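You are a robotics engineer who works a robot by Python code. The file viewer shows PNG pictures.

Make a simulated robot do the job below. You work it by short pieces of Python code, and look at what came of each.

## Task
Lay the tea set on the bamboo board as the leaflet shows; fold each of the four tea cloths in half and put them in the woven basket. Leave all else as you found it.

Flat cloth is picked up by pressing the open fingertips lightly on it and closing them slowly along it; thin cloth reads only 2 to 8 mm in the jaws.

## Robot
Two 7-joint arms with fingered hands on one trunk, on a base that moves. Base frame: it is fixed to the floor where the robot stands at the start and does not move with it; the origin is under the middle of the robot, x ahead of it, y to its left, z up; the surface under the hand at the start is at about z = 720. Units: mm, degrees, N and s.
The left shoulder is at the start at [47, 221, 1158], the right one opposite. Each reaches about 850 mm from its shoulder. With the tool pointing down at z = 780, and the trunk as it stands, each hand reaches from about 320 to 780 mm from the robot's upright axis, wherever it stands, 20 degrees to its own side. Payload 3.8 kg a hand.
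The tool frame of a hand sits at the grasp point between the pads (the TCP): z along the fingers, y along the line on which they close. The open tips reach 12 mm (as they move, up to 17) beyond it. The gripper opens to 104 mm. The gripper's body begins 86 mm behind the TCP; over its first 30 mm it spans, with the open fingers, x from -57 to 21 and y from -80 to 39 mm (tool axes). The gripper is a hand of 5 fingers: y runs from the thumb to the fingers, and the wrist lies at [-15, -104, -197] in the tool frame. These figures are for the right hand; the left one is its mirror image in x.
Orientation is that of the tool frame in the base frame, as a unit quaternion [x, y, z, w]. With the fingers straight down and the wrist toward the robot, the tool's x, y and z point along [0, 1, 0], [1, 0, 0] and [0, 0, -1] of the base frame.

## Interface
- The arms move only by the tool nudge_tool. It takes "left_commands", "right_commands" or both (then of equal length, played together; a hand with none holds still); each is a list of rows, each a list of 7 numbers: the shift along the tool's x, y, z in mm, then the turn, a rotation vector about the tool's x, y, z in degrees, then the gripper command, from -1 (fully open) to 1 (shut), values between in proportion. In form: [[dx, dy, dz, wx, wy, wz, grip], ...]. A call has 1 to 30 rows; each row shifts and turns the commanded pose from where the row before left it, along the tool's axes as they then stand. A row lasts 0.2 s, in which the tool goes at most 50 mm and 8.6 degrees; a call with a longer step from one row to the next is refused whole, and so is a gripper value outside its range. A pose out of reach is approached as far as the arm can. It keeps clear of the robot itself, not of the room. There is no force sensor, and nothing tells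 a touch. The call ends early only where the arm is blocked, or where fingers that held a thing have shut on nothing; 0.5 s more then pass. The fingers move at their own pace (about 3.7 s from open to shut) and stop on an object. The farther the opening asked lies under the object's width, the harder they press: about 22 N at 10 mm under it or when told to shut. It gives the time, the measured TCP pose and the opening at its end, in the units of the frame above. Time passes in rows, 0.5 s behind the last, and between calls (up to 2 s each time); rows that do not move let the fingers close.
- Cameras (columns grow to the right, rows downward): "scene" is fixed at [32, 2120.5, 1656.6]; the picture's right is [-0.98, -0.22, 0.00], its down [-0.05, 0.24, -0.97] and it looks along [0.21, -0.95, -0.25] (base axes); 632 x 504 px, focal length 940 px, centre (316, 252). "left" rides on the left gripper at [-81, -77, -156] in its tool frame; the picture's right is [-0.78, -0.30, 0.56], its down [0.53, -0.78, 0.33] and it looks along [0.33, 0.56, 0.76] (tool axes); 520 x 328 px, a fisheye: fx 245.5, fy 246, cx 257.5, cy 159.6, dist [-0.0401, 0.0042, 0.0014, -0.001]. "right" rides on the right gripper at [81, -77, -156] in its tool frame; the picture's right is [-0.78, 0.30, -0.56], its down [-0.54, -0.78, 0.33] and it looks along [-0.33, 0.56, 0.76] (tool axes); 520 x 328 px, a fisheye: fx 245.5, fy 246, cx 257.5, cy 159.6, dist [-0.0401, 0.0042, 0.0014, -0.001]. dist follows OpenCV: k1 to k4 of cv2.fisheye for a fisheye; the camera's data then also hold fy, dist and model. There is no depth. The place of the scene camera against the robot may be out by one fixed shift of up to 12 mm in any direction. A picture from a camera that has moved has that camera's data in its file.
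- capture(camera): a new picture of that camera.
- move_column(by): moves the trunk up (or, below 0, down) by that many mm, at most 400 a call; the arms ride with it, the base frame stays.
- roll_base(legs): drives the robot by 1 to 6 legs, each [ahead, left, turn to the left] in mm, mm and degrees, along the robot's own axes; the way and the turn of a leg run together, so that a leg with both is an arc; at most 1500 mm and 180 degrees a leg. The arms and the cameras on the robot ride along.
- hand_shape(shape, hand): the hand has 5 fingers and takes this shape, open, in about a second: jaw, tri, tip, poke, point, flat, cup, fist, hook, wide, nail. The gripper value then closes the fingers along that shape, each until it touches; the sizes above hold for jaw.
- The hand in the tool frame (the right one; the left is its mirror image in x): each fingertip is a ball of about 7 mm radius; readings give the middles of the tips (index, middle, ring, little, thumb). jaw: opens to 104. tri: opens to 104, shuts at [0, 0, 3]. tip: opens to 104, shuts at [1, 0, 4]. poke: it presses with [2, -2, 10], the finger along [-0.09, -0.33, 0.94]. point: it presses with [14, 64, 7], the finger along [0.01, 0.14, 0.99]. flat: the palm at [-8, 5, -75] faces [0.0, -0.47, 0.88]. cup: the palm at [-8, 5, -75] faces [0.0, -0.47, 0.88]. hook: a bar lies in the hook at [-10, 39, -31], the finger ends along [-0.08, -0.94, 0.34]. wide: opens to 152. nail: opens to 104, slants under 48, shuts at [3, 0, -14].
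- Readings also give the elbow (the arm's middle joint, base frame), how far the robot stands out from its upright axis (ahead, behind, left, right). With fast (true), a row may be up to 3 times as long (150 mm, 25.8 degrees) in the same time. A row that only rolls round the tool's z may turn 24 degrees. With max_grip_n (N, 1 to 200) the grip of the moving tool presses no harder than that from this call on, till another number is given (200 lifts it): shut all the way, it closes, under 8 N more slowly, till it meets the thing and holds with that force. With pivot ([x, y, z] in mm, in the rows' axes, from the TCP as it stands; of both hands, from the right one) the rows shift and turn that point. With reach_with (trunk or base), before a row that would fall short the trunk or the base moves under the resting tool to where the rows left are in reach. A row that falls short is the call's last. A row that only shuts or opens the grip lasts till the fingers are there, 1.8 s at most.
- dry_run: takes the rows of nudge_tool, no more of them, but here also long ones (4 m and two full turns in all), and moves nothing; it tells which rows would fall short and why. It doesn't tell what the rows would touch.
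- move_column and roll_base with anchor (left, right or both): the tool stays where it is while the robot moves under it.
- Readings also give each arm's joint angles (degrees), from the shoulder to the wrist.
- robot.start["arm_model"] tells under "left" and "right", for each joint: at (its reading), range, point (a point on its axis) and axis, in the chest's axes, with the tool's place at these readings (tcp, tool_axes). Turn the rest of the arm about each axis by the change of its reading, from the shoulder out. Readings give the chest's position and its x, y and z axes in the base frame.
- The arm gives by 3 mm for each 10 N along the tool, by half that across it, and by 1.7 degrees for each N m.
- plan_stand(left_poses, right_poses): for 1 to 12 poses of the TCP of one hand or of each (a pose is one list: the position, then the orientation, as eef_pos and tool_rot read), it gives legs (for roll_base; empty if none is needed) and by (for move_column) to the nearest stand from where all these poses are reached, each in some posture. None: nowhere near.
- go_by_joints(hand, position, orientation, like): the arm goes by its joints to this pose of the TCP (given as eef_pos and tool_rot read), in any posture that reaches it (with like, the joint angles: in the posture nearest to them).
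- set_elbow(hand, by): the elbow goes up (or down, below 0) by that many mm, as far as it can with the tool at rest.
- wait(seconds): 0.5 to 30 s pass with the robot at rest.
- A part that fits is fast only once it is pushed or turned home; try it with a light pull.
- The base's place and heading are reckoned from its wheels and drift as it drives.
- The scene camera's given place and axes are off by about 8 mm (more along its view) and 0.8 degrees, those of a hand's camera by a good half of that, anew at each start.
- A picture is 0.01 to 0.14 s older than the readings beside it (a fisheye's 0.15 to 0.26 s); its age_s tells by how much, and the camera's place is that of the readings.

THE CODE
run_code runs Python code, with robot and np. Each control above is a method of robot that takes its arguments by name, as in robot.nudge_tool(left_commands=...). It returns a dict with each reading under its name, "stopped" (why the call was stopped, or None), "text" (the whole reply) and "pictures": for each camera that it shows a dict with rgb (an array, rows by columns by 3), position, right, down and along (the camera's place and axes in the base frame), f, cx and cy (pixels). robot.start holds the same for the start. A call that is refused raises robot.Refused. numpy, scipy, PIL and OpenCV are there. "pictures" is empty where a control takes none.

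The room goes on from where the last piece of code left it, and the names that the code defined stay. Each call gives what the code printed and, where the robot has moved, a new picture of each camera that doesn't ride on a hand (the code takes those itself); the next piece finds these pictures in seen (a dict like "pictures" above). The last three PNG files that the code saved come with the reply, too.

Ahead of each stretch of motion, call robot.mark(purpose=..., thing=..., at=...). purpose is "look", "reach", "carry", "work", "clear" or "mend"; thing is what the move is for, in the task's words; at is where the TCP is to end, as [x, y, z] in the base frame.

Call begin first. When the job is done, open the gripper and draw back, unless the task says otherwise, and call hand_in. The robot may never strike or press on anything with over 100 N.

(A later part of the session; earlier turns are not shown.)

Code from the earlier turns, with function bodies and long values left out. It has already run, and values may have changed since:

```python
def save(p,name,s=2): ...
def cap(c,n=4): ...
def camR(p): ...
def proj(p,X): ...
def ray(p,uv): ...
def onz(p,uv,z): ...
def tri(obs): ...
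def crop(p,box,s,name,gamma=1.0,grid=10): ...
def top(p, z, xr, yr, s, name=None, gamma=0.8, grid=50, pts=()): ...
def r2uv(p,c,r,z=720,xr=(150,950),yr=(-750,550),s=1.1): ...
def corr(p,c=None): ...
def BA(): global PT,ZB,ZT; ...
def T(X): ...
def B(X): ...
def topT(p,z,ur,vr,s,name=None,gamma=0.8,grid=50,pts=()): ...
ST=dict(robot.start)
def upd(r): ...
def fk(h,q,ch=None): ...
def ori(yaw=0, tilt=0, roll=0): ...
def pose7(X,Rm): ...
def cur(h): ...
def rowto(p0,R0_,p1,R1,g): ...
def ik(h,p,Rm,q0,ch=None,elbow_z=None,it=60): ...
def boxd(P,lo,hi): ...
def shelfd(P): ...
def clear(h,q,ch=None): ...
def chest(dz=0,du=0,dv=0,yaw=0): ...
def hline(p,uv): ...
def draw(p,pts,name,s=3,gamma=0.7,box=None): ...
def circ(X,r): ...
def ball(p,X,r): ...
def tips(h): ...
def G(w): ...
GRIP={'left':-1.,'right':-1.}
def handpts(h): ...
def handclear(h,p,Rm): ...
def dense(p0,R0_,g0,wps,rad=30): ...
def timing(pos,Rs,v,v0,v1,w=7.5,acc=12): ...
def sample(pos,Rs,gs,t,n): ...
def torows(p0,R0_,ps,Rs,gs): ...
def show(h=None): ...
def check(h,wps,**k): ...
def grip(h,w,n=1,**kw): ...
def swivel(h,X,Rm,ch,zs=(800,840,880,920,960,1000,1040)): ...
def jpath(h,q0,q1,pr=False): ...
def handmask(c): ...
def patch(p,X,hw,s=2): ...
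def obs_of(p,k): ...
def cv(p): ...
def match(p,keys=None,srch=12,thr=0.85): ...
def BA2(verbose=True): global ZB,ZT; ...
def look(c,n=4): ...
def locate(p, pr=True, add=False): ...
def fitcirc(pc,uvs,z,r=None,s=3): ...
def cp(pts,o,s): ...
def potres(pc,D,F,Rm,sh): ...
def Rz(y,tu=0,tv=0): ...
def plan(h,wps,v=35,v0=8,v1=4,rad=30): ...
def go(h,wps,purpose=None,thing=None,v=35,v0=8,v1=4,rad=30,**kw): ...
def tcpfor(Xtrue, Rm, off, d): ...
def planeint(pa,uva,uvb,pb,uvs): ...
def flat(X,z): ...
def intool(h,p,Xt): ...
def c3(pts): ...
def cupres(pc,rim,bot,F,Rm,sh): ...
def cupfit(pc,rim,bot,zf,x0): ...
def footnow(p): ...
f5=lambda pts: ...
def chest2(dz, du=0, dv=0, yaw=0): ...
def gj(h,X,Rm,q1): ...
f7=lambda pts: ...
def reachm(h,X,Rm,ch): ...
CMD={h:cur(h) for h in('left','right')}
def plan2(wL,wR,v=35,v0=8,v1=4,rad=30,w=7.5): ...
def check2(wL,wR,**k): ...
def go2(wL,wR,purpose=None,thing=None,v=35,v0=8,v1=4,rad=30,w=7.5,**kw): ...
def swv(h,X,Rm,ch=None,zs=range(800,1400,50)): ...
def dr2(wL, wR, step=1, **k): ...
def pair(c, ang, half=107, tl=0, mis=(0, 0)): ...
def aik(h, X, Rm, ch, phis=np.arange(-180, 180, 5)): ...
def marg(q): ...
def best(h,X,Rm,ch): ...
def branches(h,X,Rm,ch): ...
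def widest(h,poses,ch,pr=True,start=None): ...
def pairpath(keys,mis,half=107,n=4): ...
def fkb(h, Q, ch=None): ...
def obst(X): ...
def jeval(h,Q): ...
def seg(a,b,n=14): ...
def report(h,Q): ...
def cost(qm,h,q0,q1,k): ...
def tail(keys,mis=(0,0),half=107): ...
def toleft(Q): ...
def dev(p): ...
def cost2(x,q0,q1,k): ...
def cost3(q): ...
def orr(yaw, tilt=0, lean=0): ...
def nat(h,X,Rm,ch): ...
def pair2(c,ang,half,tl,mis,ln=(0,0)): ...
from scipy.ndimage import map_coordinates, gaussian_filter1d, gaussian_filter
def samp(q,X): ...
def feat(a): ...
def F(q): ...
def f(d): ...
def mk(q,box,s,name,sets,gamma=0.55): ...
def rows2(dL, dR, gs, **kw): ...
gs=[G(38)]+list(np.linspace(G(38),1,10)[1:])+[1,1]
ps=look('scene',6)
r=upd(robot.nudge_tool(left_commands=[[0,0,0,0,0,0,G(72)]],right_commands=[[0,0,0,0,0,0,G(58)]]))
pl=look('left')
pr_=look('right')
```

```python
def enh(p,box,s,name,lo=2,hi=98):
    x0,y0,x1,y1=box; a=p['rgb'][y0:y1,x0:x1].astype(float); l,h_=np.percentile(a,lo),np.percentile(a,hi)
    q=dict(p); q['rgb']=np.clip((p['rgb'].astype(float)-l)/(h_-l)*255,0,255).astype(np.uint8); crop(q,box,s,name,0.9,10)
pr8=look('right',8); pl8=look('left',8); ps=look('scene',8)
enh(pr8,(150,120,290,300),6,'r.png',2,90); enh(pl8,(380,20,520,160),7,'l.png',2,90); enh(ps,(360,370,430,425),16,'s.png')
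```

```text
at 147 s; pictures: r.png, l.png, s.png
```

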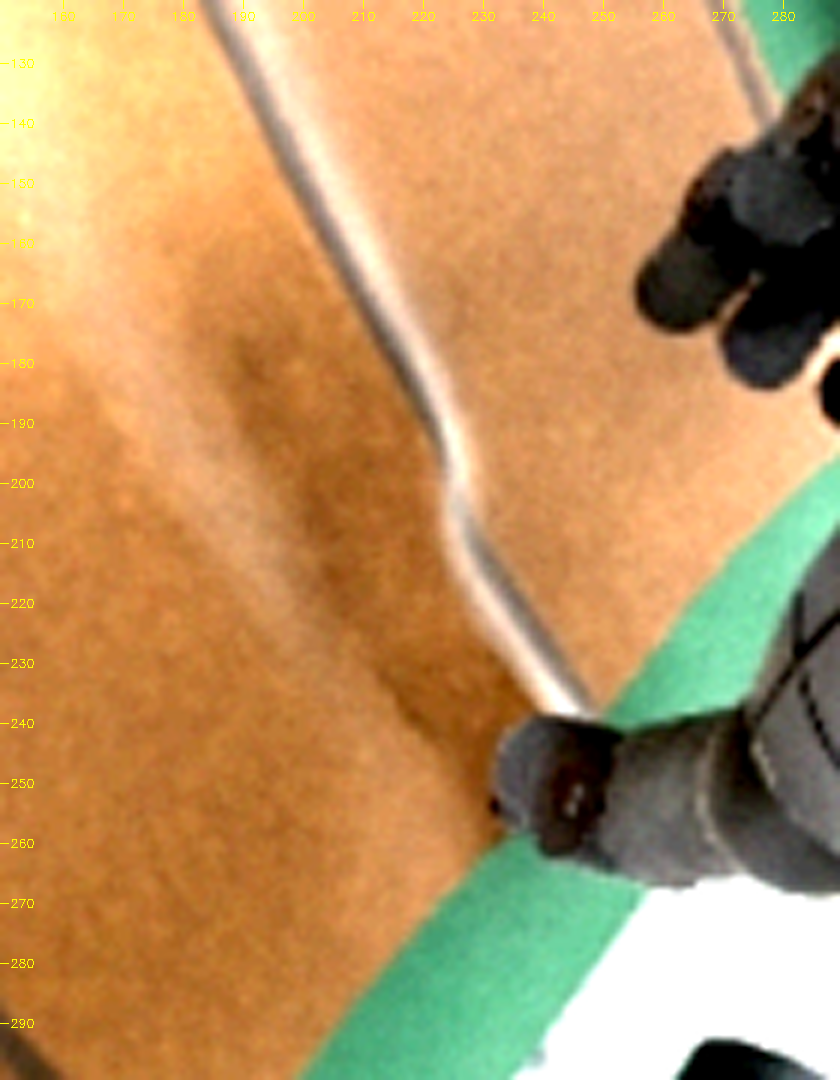

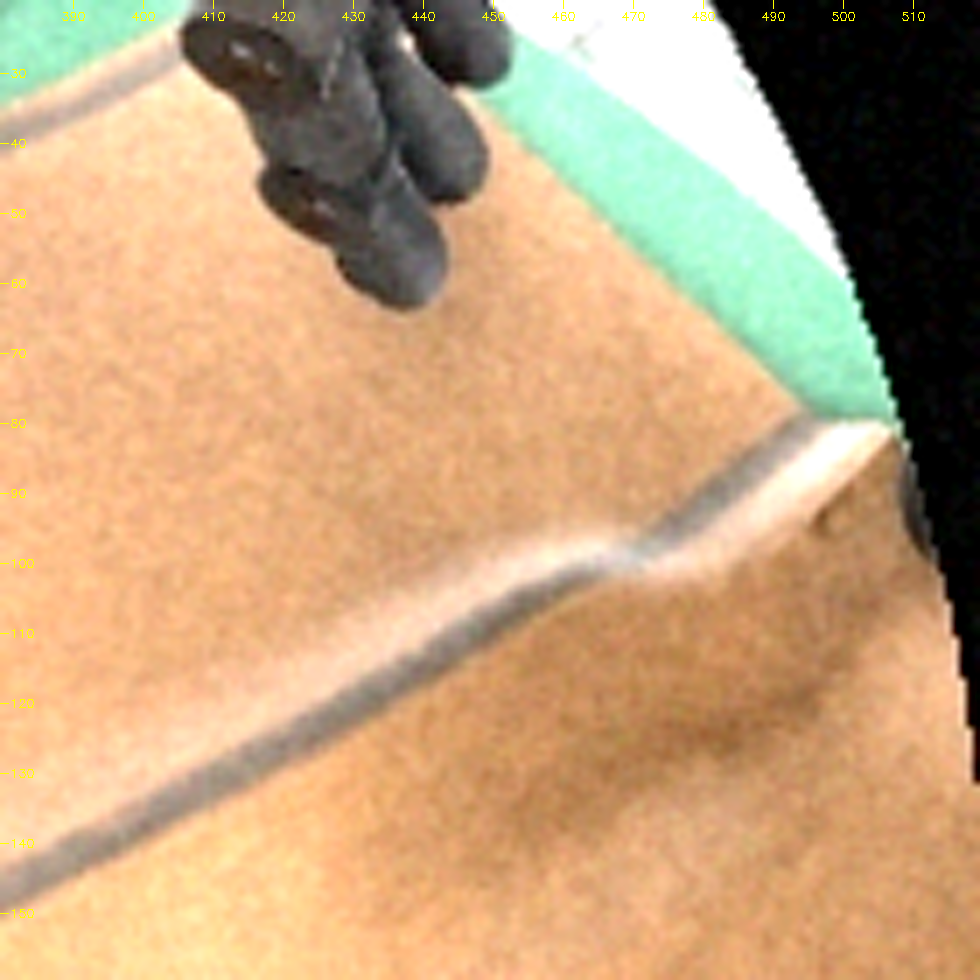

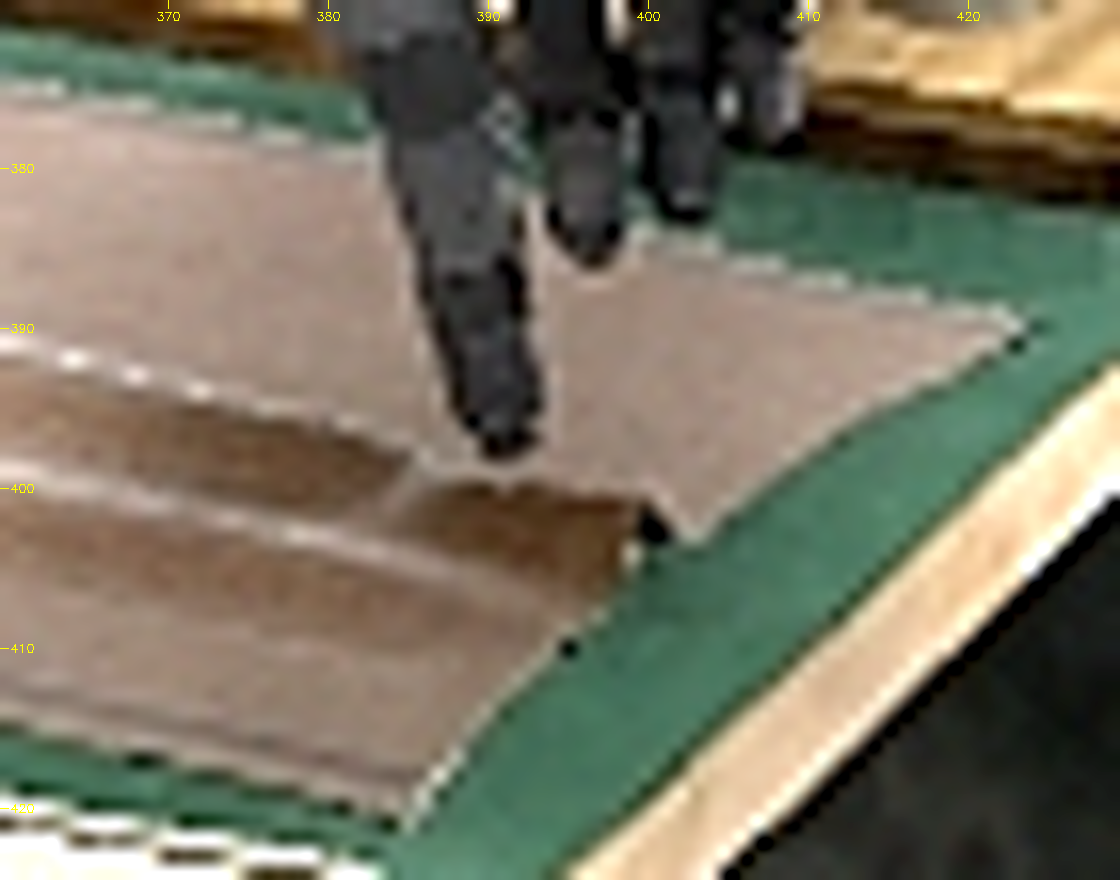

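```python
go2([([568,-31.5,740],ori(-92,0.3),G(76)),([568,-31.5,732],None)],[([364,-16,745],orr(-70,1.5,10),G(72)),([364,-16,740],None),([364,-16,730],None)],'reach','brown tea cloth',v=6,v0=4,v1=2,rad=3)
print(ST['left_fingertips'],ST['right_fingertips'])
for h in CMD: print(h,T(tips(h))[:,2])
```

```text
left T [568.3 -31.3 732.8] w 76.0 elb [381. 330. 912.] q [ 69.   5. -64.  70.  73. -67. -41.] chestz 1078.0
right T [364.7 -16.1 732.1] w 73.8 elb [ 399. -219. 1021.] q [  96.   27. -111.  128.   74. -114.  172.] chestz 1078.0
   off cmd [array([0.3, 0.2, 0.8]), array([ 0.7, -0.1,  2.1])]
[[-6.2, 44.8, 3.7], [11.0, 43.5, 3.7], [26.8, 46.0, 0.0], [41.3, 43.4, -12.3], [0.4, -46.1, 2.4]] [[6.9, 42.9, 3.7], [-11.6, 43.0, 3.6], [-28.0, 43.8, -0.2], [-41.5, 44.6, -13.3], [0.2, -44.7, 2.8]]
left [729.5 729.5 733.3 745.6 729.9]
right [728.1 731.3 737.9 753.1 728.5]
at 148 s; pictures: scene
```

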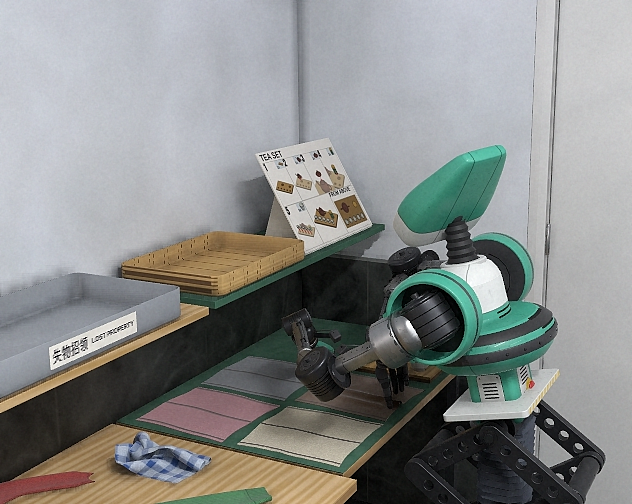

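```python
gs=list(np.linspace(G(72),G(36),9)[1:])
r=rows2([[0,0,-0.7]],[[0,0,0]],gs,max_grip_n=8)
for h in CMD: print(h,T(tips(h))[:,2])
pl=look('left'); pr_=look('right')
enh(pl,(150,20,520,300),3,'l.png'); enh(pr_,(60,0,400,300),3,'r.png')
```

```text
None
left T [567.5 -31.8 732.6] w 33.5 elb [381. 330. 911.] q [ 68.   5. -64.  70.  73. -67. -41.] chestz 1077.9
right T [364.2 -16.1 732. ] w 32.4 elb [ 400. -218. 1021.] q [  96.   27. -112.  128.   74. -114.  172.] chestz 1077.9
   off cmd [array([-0.5, -0.3,  1.3]), array([ 0.2, -0.1,  2. ])]
[[-5.6, 25.3, 3.7], [11.0, 24.6, 3.3], [26.8, 20.1, 0.1], [42.6, 21.7, -12.1], [-0.6, -18.9, 2.0]] [[5.5, 21.5, 4.3], [-11.3, 22.9, 3.3], [-26.4, 17.9, 0.6], [-43.0, 19.6, -12.1], [0.4, -21.9, 2.1]]
left [729.2 729.7 732.8 745.1 730.3]
right [727.4 731.2 736.4 751.7 729.3]
at 152 s; pictures: scene, l.png, r.png
```

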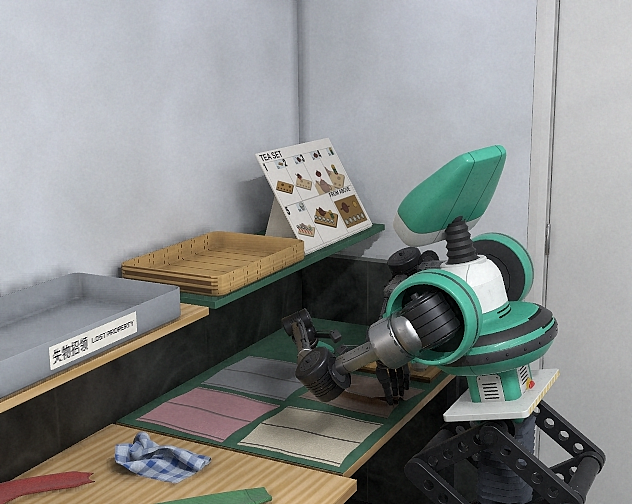

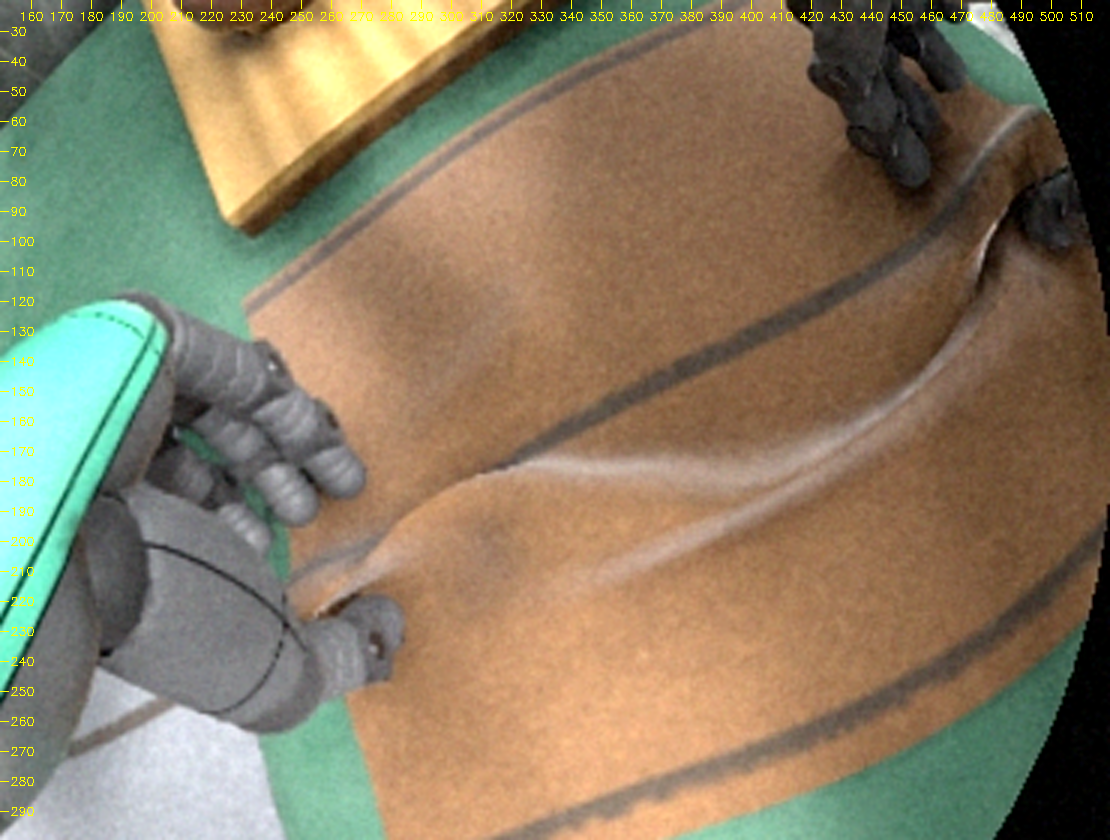

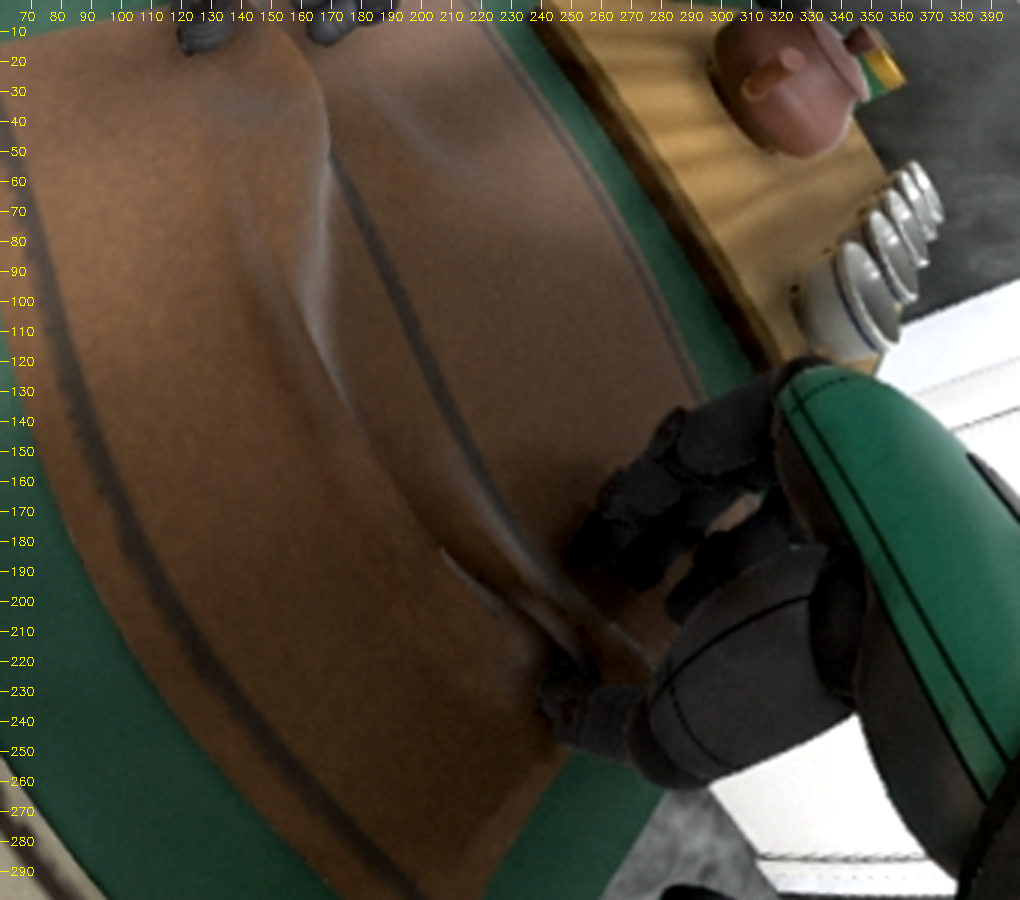

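```python
pl['d']=np.append(B([1.2,0,0.8]),[0,0,0]); pr_['d']=np.append(B([5.3,6.8,5]),B([0.7,0.1,-0.2]))
topT(cv(pl),ZT+1,(300,640),(-190,130),3,'l.png',0.6,pts=[T(t)[:2] for h in CMD for t in tips(h)])
topT(cv(pr_),ZT+1,(300,640),(-190,130),3,'r.png',0.5,pts=[T(t+pr_['d'][:3])[:2] for t in tips('right')])
ps=look('scene',8);enh(ps,(290,360,430,430),8,'s.png')
```

```text
at 152 s; pictures: l.png, r.png, s.png
```

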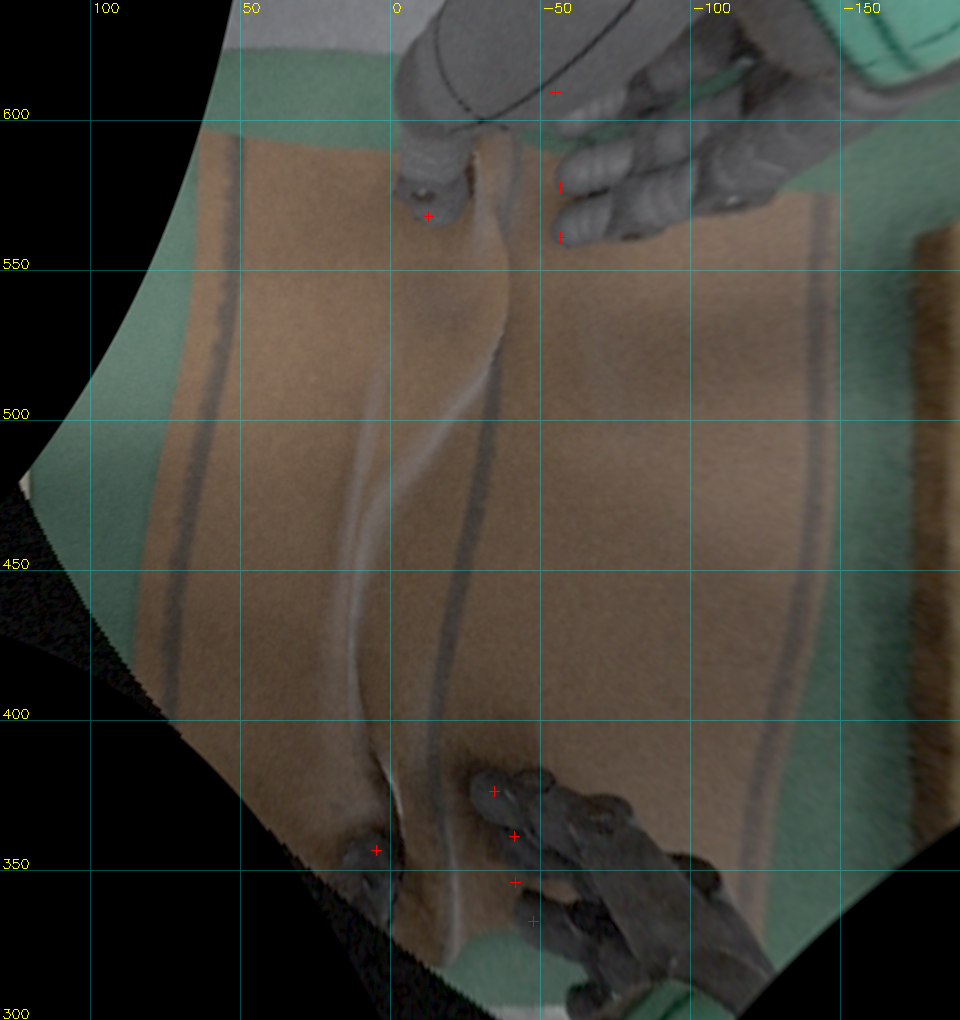

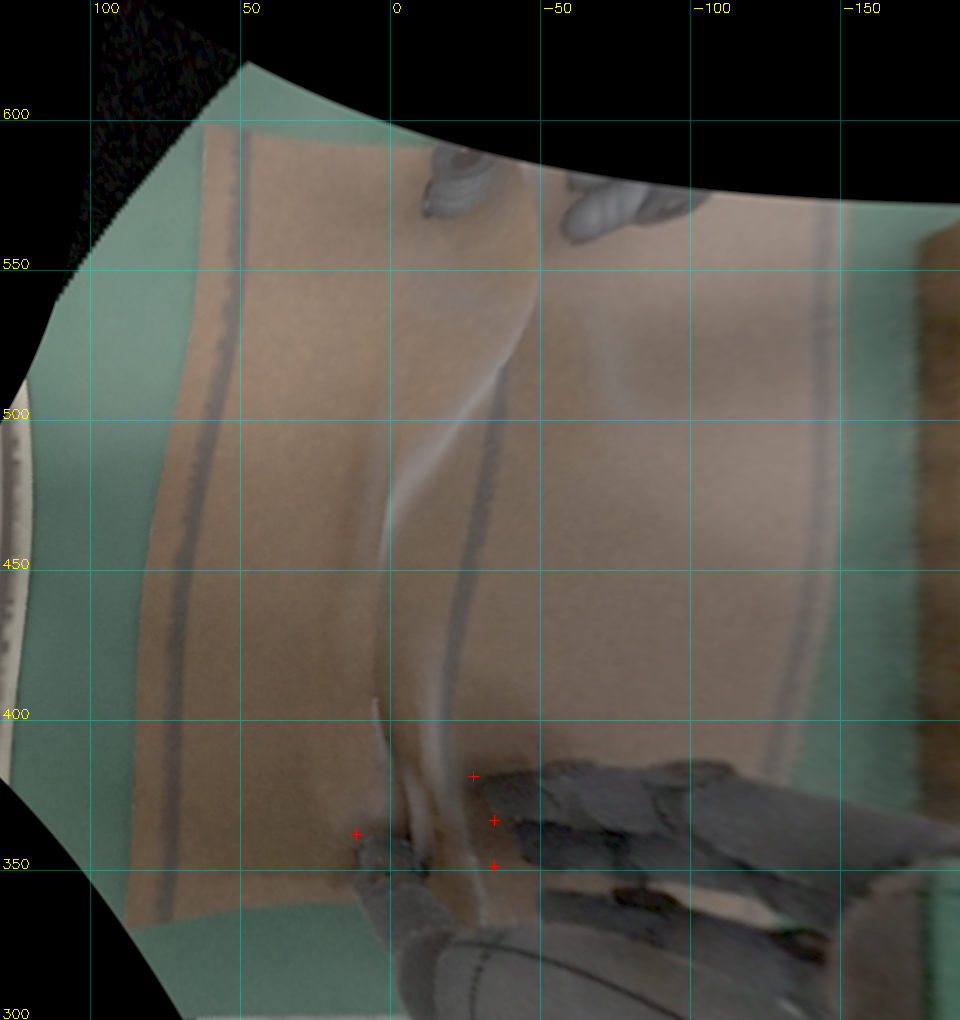

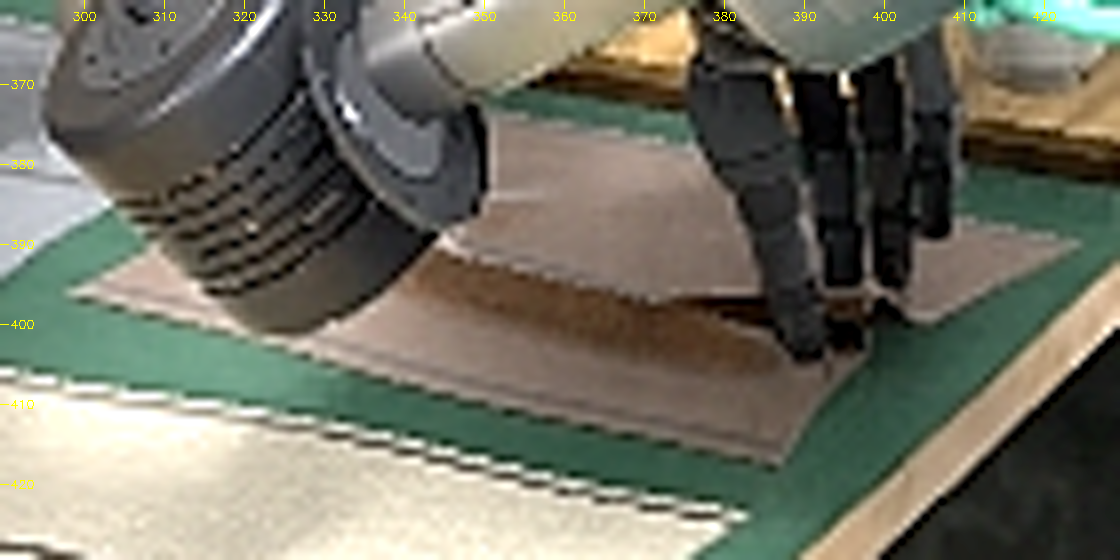

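```python
robot.mark(purpose='mend',thing='brown tea cloth',at=[float(x) for x in CMD['right'][0]])
yL=T(CMD['left'][1][:,1]); yR=T(CMD['right'][1][:,1]); yL[2]=0; yR[2]=0
gs=list(np.linspace(G(36),G(50),5)[1:])
r=rows2([yL*1.8]*4,[yR*1.9]*4,gs)
for h in CMD: print(h,T(tips(h)))
def edges(p,ulist=(345,370,400,450,500,550,570)):
    q=cv(p); vs_=np.arange(-170,125,.5); out=[]
    for u in ulist:
        X_=np.stack([np.full_like(vs_,u),vs_,np.full_like(vs_,ZT+1)],-1); f_=np.mean([feat(samp(q,X_+[du,0,0])) for du in(-2,0,2)],0)
        d=np.gradient(gaussian_filter1d(f_,2)); a=vs_<-70; b=vs_>20
        out.append((u,float(vs_[a][np.argmax(d[a])]),float(vs_[b][np.argmin(d[b])])))
    return out
print(edges(pl)); print(edges(pr_))
def both(sv=True):
    global pl,pr_
    pl=look('left'); pr_=look('right')
    pl['d']=np.append(B([1.2,0,0.8]),[0,0,0]); pr_['d']=np.append(B([5.3,6.8,5]),B([0.7,0.1,-0.2]))
    print(edges(pl)); print(edges(pr_))
    topT(cv(pl),ZT+1,(300,640),(-190,130),3,'l.png',0.6,pts=[T(t)[:2] for h in CMD for t in tips(h)])
    topT(cv(pr_),ZT+1,(300,640),(-190,130),3,'r.png',0.5,pts=[T(t+pr_['d'][:3])[:2] for t in tips('right')])
both()
```

```text
None
left T [567.6 -38.6 732.5] w 53.3 elb [381. 325. 912.] q [ 69.   4. -64.  69.  73. -66. -41.] chestz 1077.5
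right T [367.5 -24.3 731.9] w 49.7 elb [ 402. -220. 1039.] q [ 100.   27. -115.  129.   75. -111.  172.] chestz 1077.5
   off cmd [array([-0.2,  0.1,  1.2]), array([ 0.9, -1.1,  1.9])]
[[-5.4, 31.9, 3.5], [10.3, 33.8, 3.5], [27.9, 32.1, 0.2], [42.0, 33.9, -12.1], [-0.3, -37.7, 2.3]] [[5.9, 32.2, 3.8], [-10.2, 32.3, 4.2], [-27.7, 32.0, -0.2], [-43.2, 35.1, -11.6], [0.5, -32.0, 3.1]]
left [[560.9 -70.3 729.3]
 [576.5 -72.9 729.4]
 [594.1 -71.9 732.7]
 [608.1 -74.1 745.1]
 [568.9  -1.  729.8]]
right [[383.5 -52.8 727.9]
 [368.6 -58.4 730.3]
 [352.9 -63.6 737.6]
 [341.4 -70.8 751.6]
 [356.5   5.7 728. ]]
[(345, -126.0, 22.5), (370, -129.0, 46.5), (400, -135.5, 71.5), (450, -146.0, 83.5), (500, -149.5, 74.0), (550, -150.0, 65.5), (570, -151.5, 64.5)]
[(345, -81.0, 87.5), (370, -163.5, 86.0), (400, -138.5, 85.0), (450, -149.0, 82.0), (500, -152.5, 72.5), (550, -152.0, 64.5), (570, -151.5, 63.0)]
[(345, -132.0, 21.0), (370, -130.0, 38.5), (400, -137.5, 69.5), (450, -148.5, 83.5), (500, -152.5, 75.5), (550, -155.0, 67.5), (570, -156.5, 65.5)]
[(345, -131.0, 87.5), (370, -107.0, 87.0), (400, -141.0, 85.5), (450, -152.0, 82.5), (500, -155.5, 74.0), (550, -157.5, 66.5), (570, -159.0, 65.0)]
at 154 s; pictures: scene, l.png, r.png
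```

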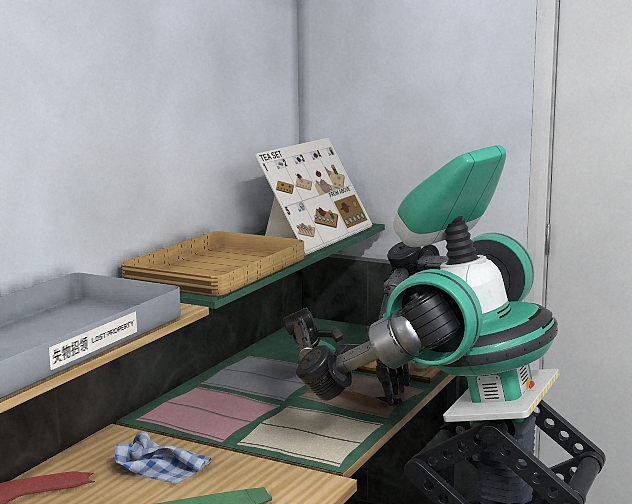

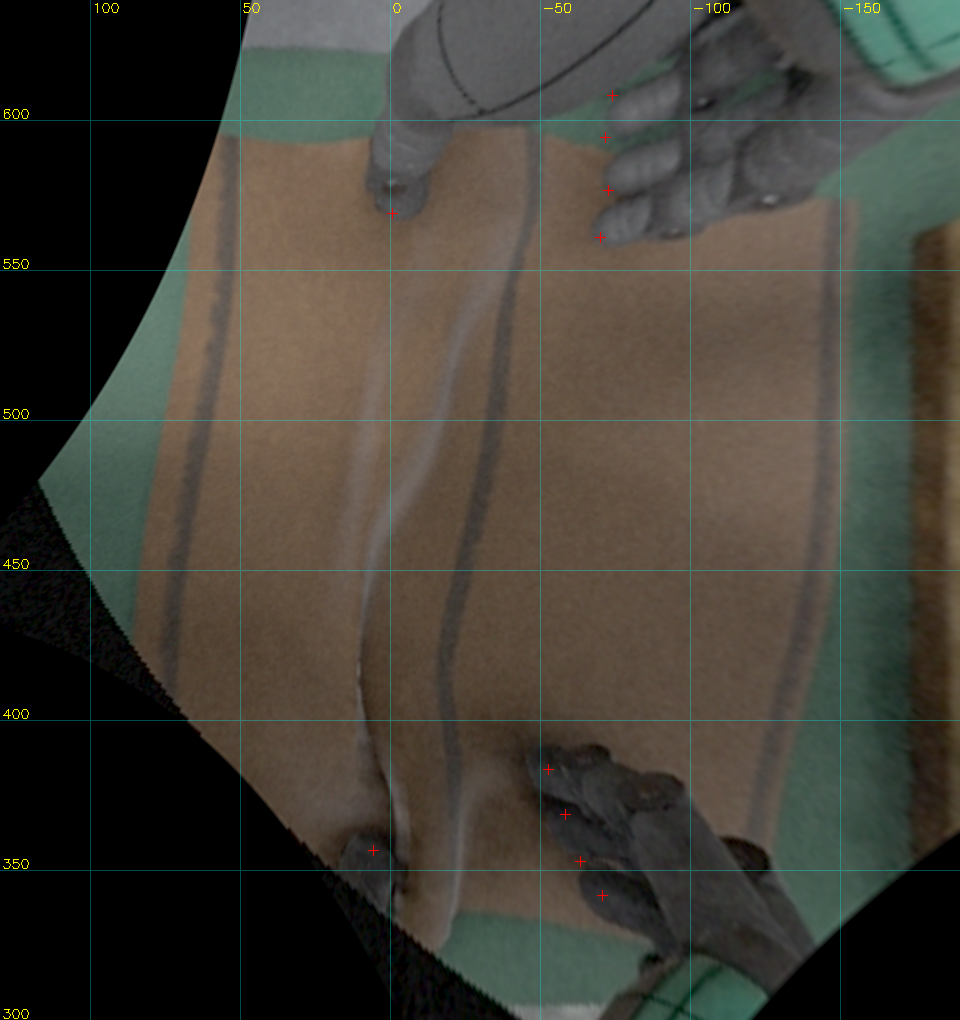

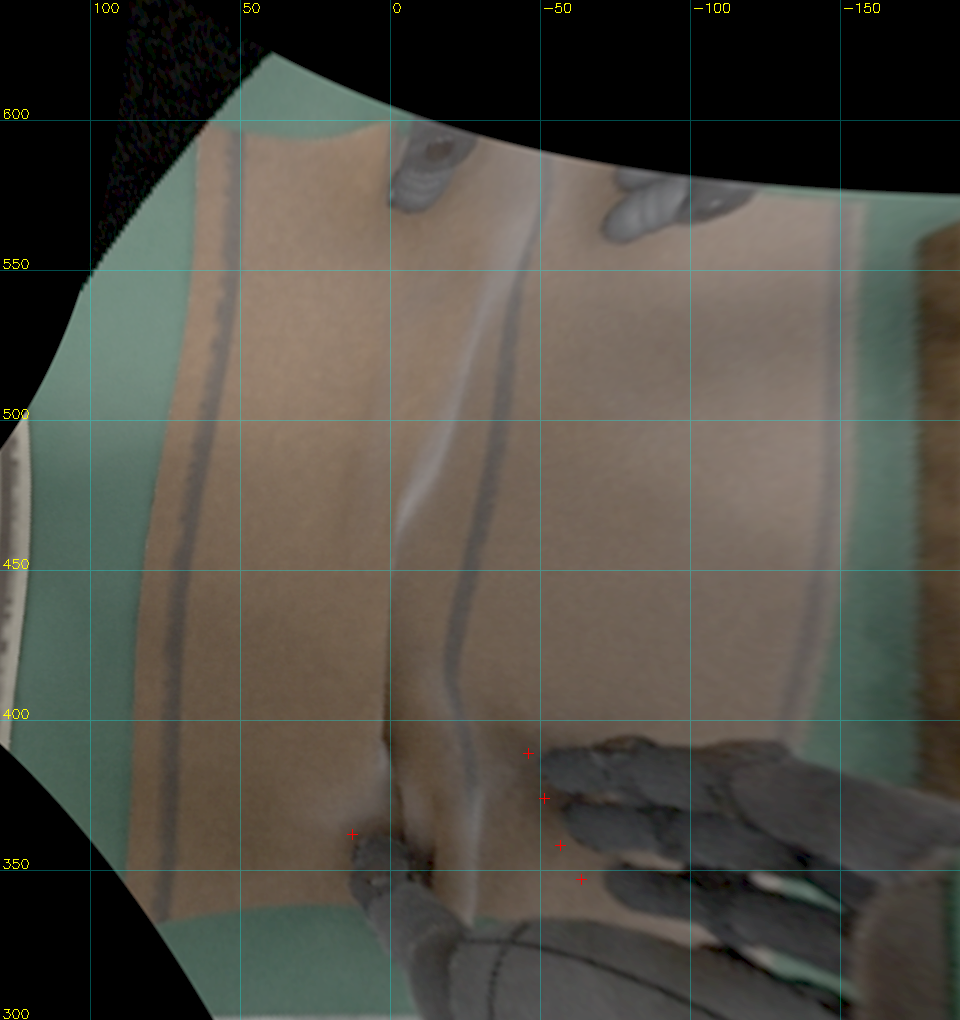

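```python
gs=[G(50)]+list(np.linspace(G(50),G(28),7)[1:])
robot.mark(purpose='reach',thing='brown tea cloth',at=[float(x) for x in CMD['right'][0]+[0,0,2]])
r=rows2([[0,0,2.1]],[[0,0,2.3]],gs)
for h in CMD: print(h,T(tips(h)))
both()
```

```text
None
left T [567.9 -38.6 733.4] w 24.5 elb [381. 324. 913.] q [ 69.   4. -64.  69.  73. -67. -41.] chestz 1077.4
right T [366.8 -23.6 732.4] w 26.3 elb [ 403. -219. 1039.] q [ 100.   27. -115.  129.   76. -111.  172.] chestz 1077.4
   off cmd [array([0.1, 0.1, 0. ]), array([ 0.2, -0.4,  0.1])]
[[-6.1, 21.3, 3.7], [11.6, 20.6, 2.5], [28.3, 20.6, -0.5], [42.4, 23.0, -12.5], [-0.3, -19.8, 3.5]] [[5.6, 17.2, 3.5], [-11.4, 20.7, 3.3], [-27.9, 17.3, -0.5], [-43.3, 19.3, -11.9], [0.7, -15.1, 2.0]]
left [[560.9 -59.6 729.9]
 [578.6 -59.7 731.1]
 [595.3 -60.3 734.1]
 [609.3 -63.2 746.2]
 [568.4 -18.8 729.7]]
right [[377.4 -38.1 728.4]
 [362.9 -47.1 731.6]
 [347.  -49.1 738.1]
 [335.2 -55.2 752.1]
 [361.9  -9.3 729.9]]
[(345, -126.5, 20.5), (370, -130.0, 39.5), (400, -137.0, 67.0), (450, -149.0, 80.5), (500, -153.0, 72.0), (550, -155.0, 63.0), (570, -157.0, 61.5)]
[(345, -117.0, 84.5), (370, -72.0, 82.5), (400, -140.5, 82.0), (450, -152.0, 79.5), (500, -155.5, 70.5), (550, -157.0, 61.5), (570, -159.5, 60.5)]
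at 157 s; pictures: scene, l.png, r.png
```

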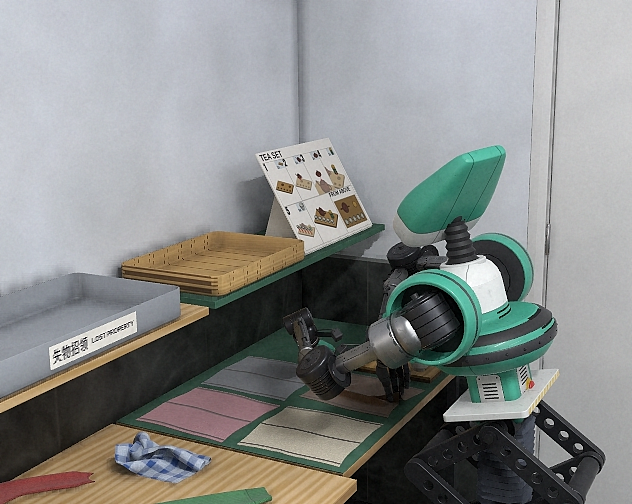

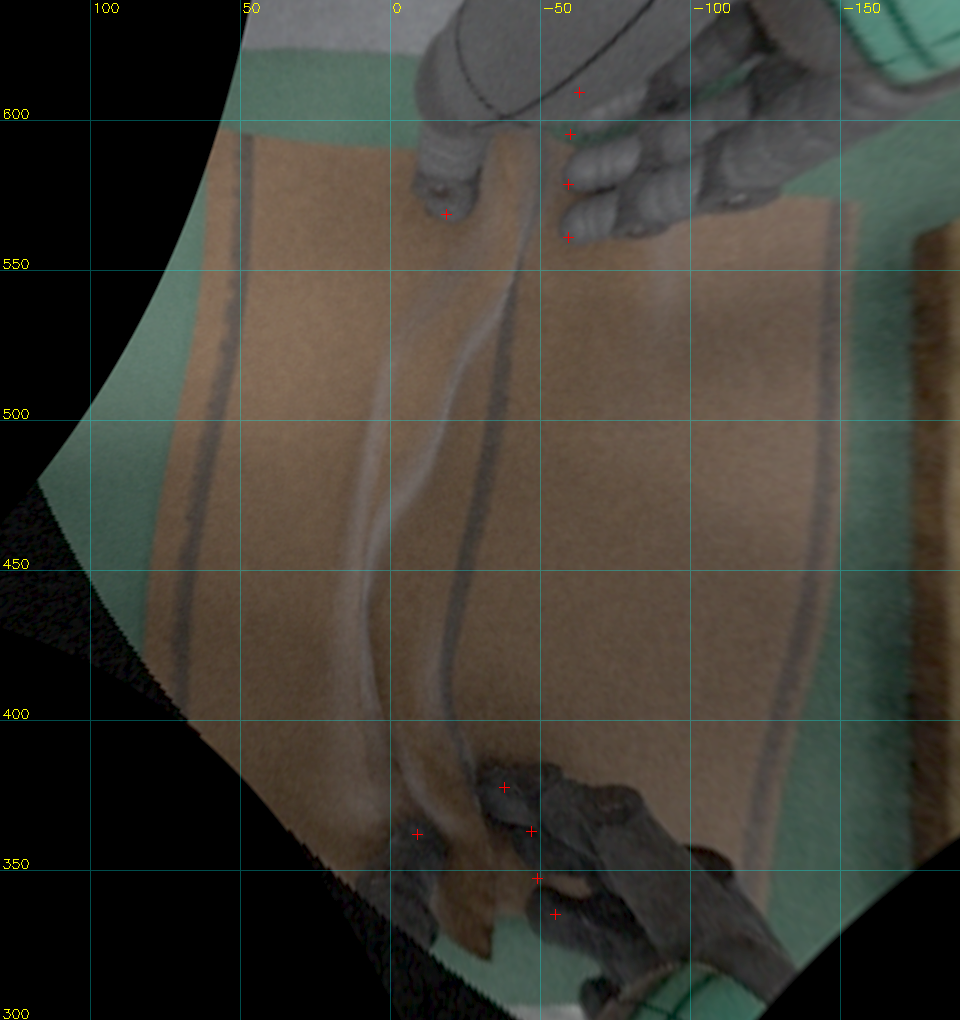

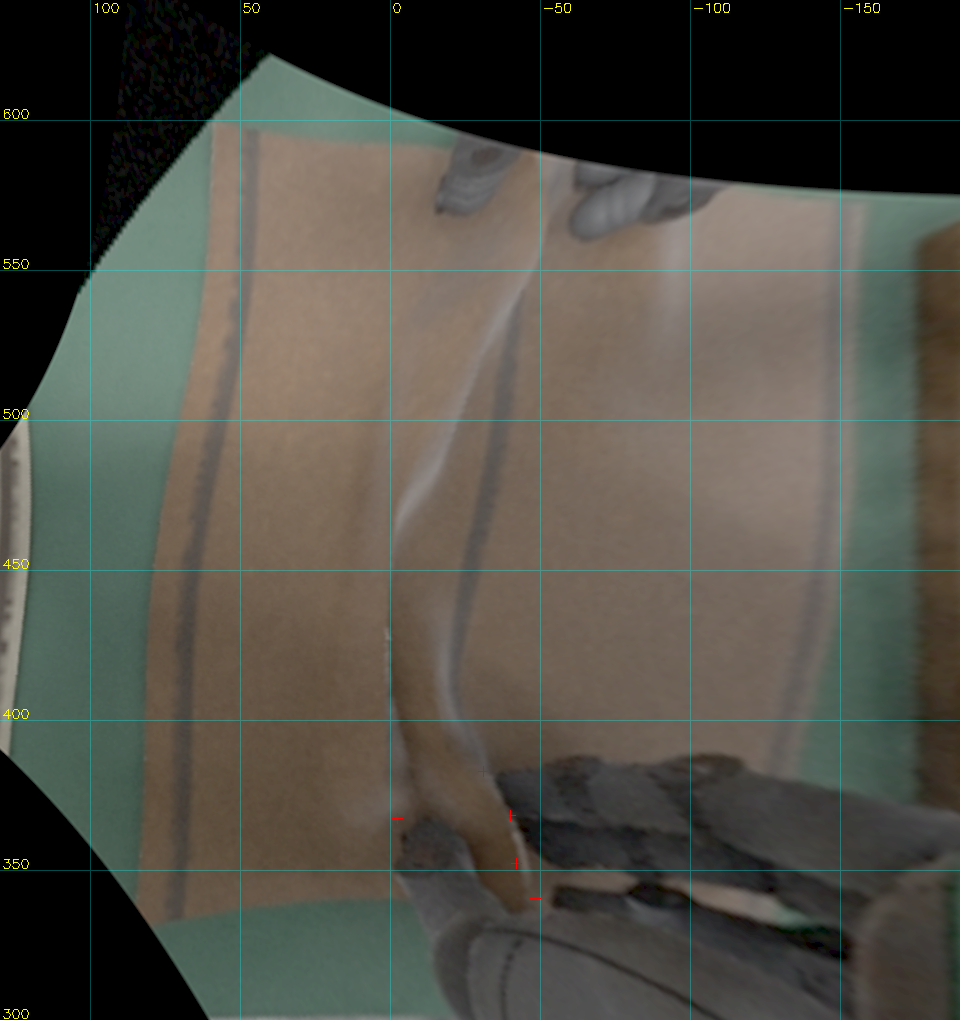

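```python
gs=[G(25),G(20),G(15),1]
r=rows2([[0,0,-2.1]],[[0,0,-2.1]],gs,max_grip_n=7)
for h in CMD: print(h,T(tips(h)))
both()
enh(pl,(200,130,340,260),7,'l2.png')
```

```text
None
left T [567.8 -39.5 732.3] w 16.2 elb [381. 324. 912.] q [ 69.   4. -64.  69.  73. -66. -41.] chestz 1077.4
right T [367.3 -24.2 730.8] w 17.6 elb [ 402. -219. 1038.] q [ 100.   27. -115.  129.   75. -111.  172.] chestz 1077.4
   off cmd [array([ 0.1, -0.8,  1. ]), array([ 0.7, -1.1,  0.6])]
[[-5.6, 10.1, 3.1], [11.7, 17.4, 4.2], [27.5, 10.5, -0.1], [43.1, 12.3, -12.0], [-0.7, -8.0, 1.7]] [[6.2, 11.8, 1.6], [-11.0, 15.8, 3.2], [-28.2, 11.1, -0.1], [-43.6, 12.9, -12.7], [1.2, -7.3, 0.0]]
left [[561.8 -49.4 729.3]
 [578.8 -57.4 728.4]
 [594.9 -51.1 732.7]
 [610.3 -53.4 744.6]
 [567.5 -31.5 730.5]]
right [[376.9 -33.4 728.5]
 [362.  -43.  730. ]
 [345.  -44.1 736.1]
 [333.3 -49.8 751.2]
 [365.9 -17.  730.4]]
[(345, -124.5, 25.5), (370, -129.0, 36.5), (400, -136.5, 56.0), (450, -148.5, 71.0), (500, -152.5, 63.0), (550, -155.0, 54.5), (570, -156.5, 53.0)]
[(345, -117.5, 68.0), (370, -88.5, 68.0), (400, -141.0, 70.0), (450, -152.0, 69.5), (500, -156.5, 61.5), (550, -158.5, 53.0), (570, -160.5, 51.0)]
at 159 s; pictures: scene, l.png, r.png, l2.png
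```

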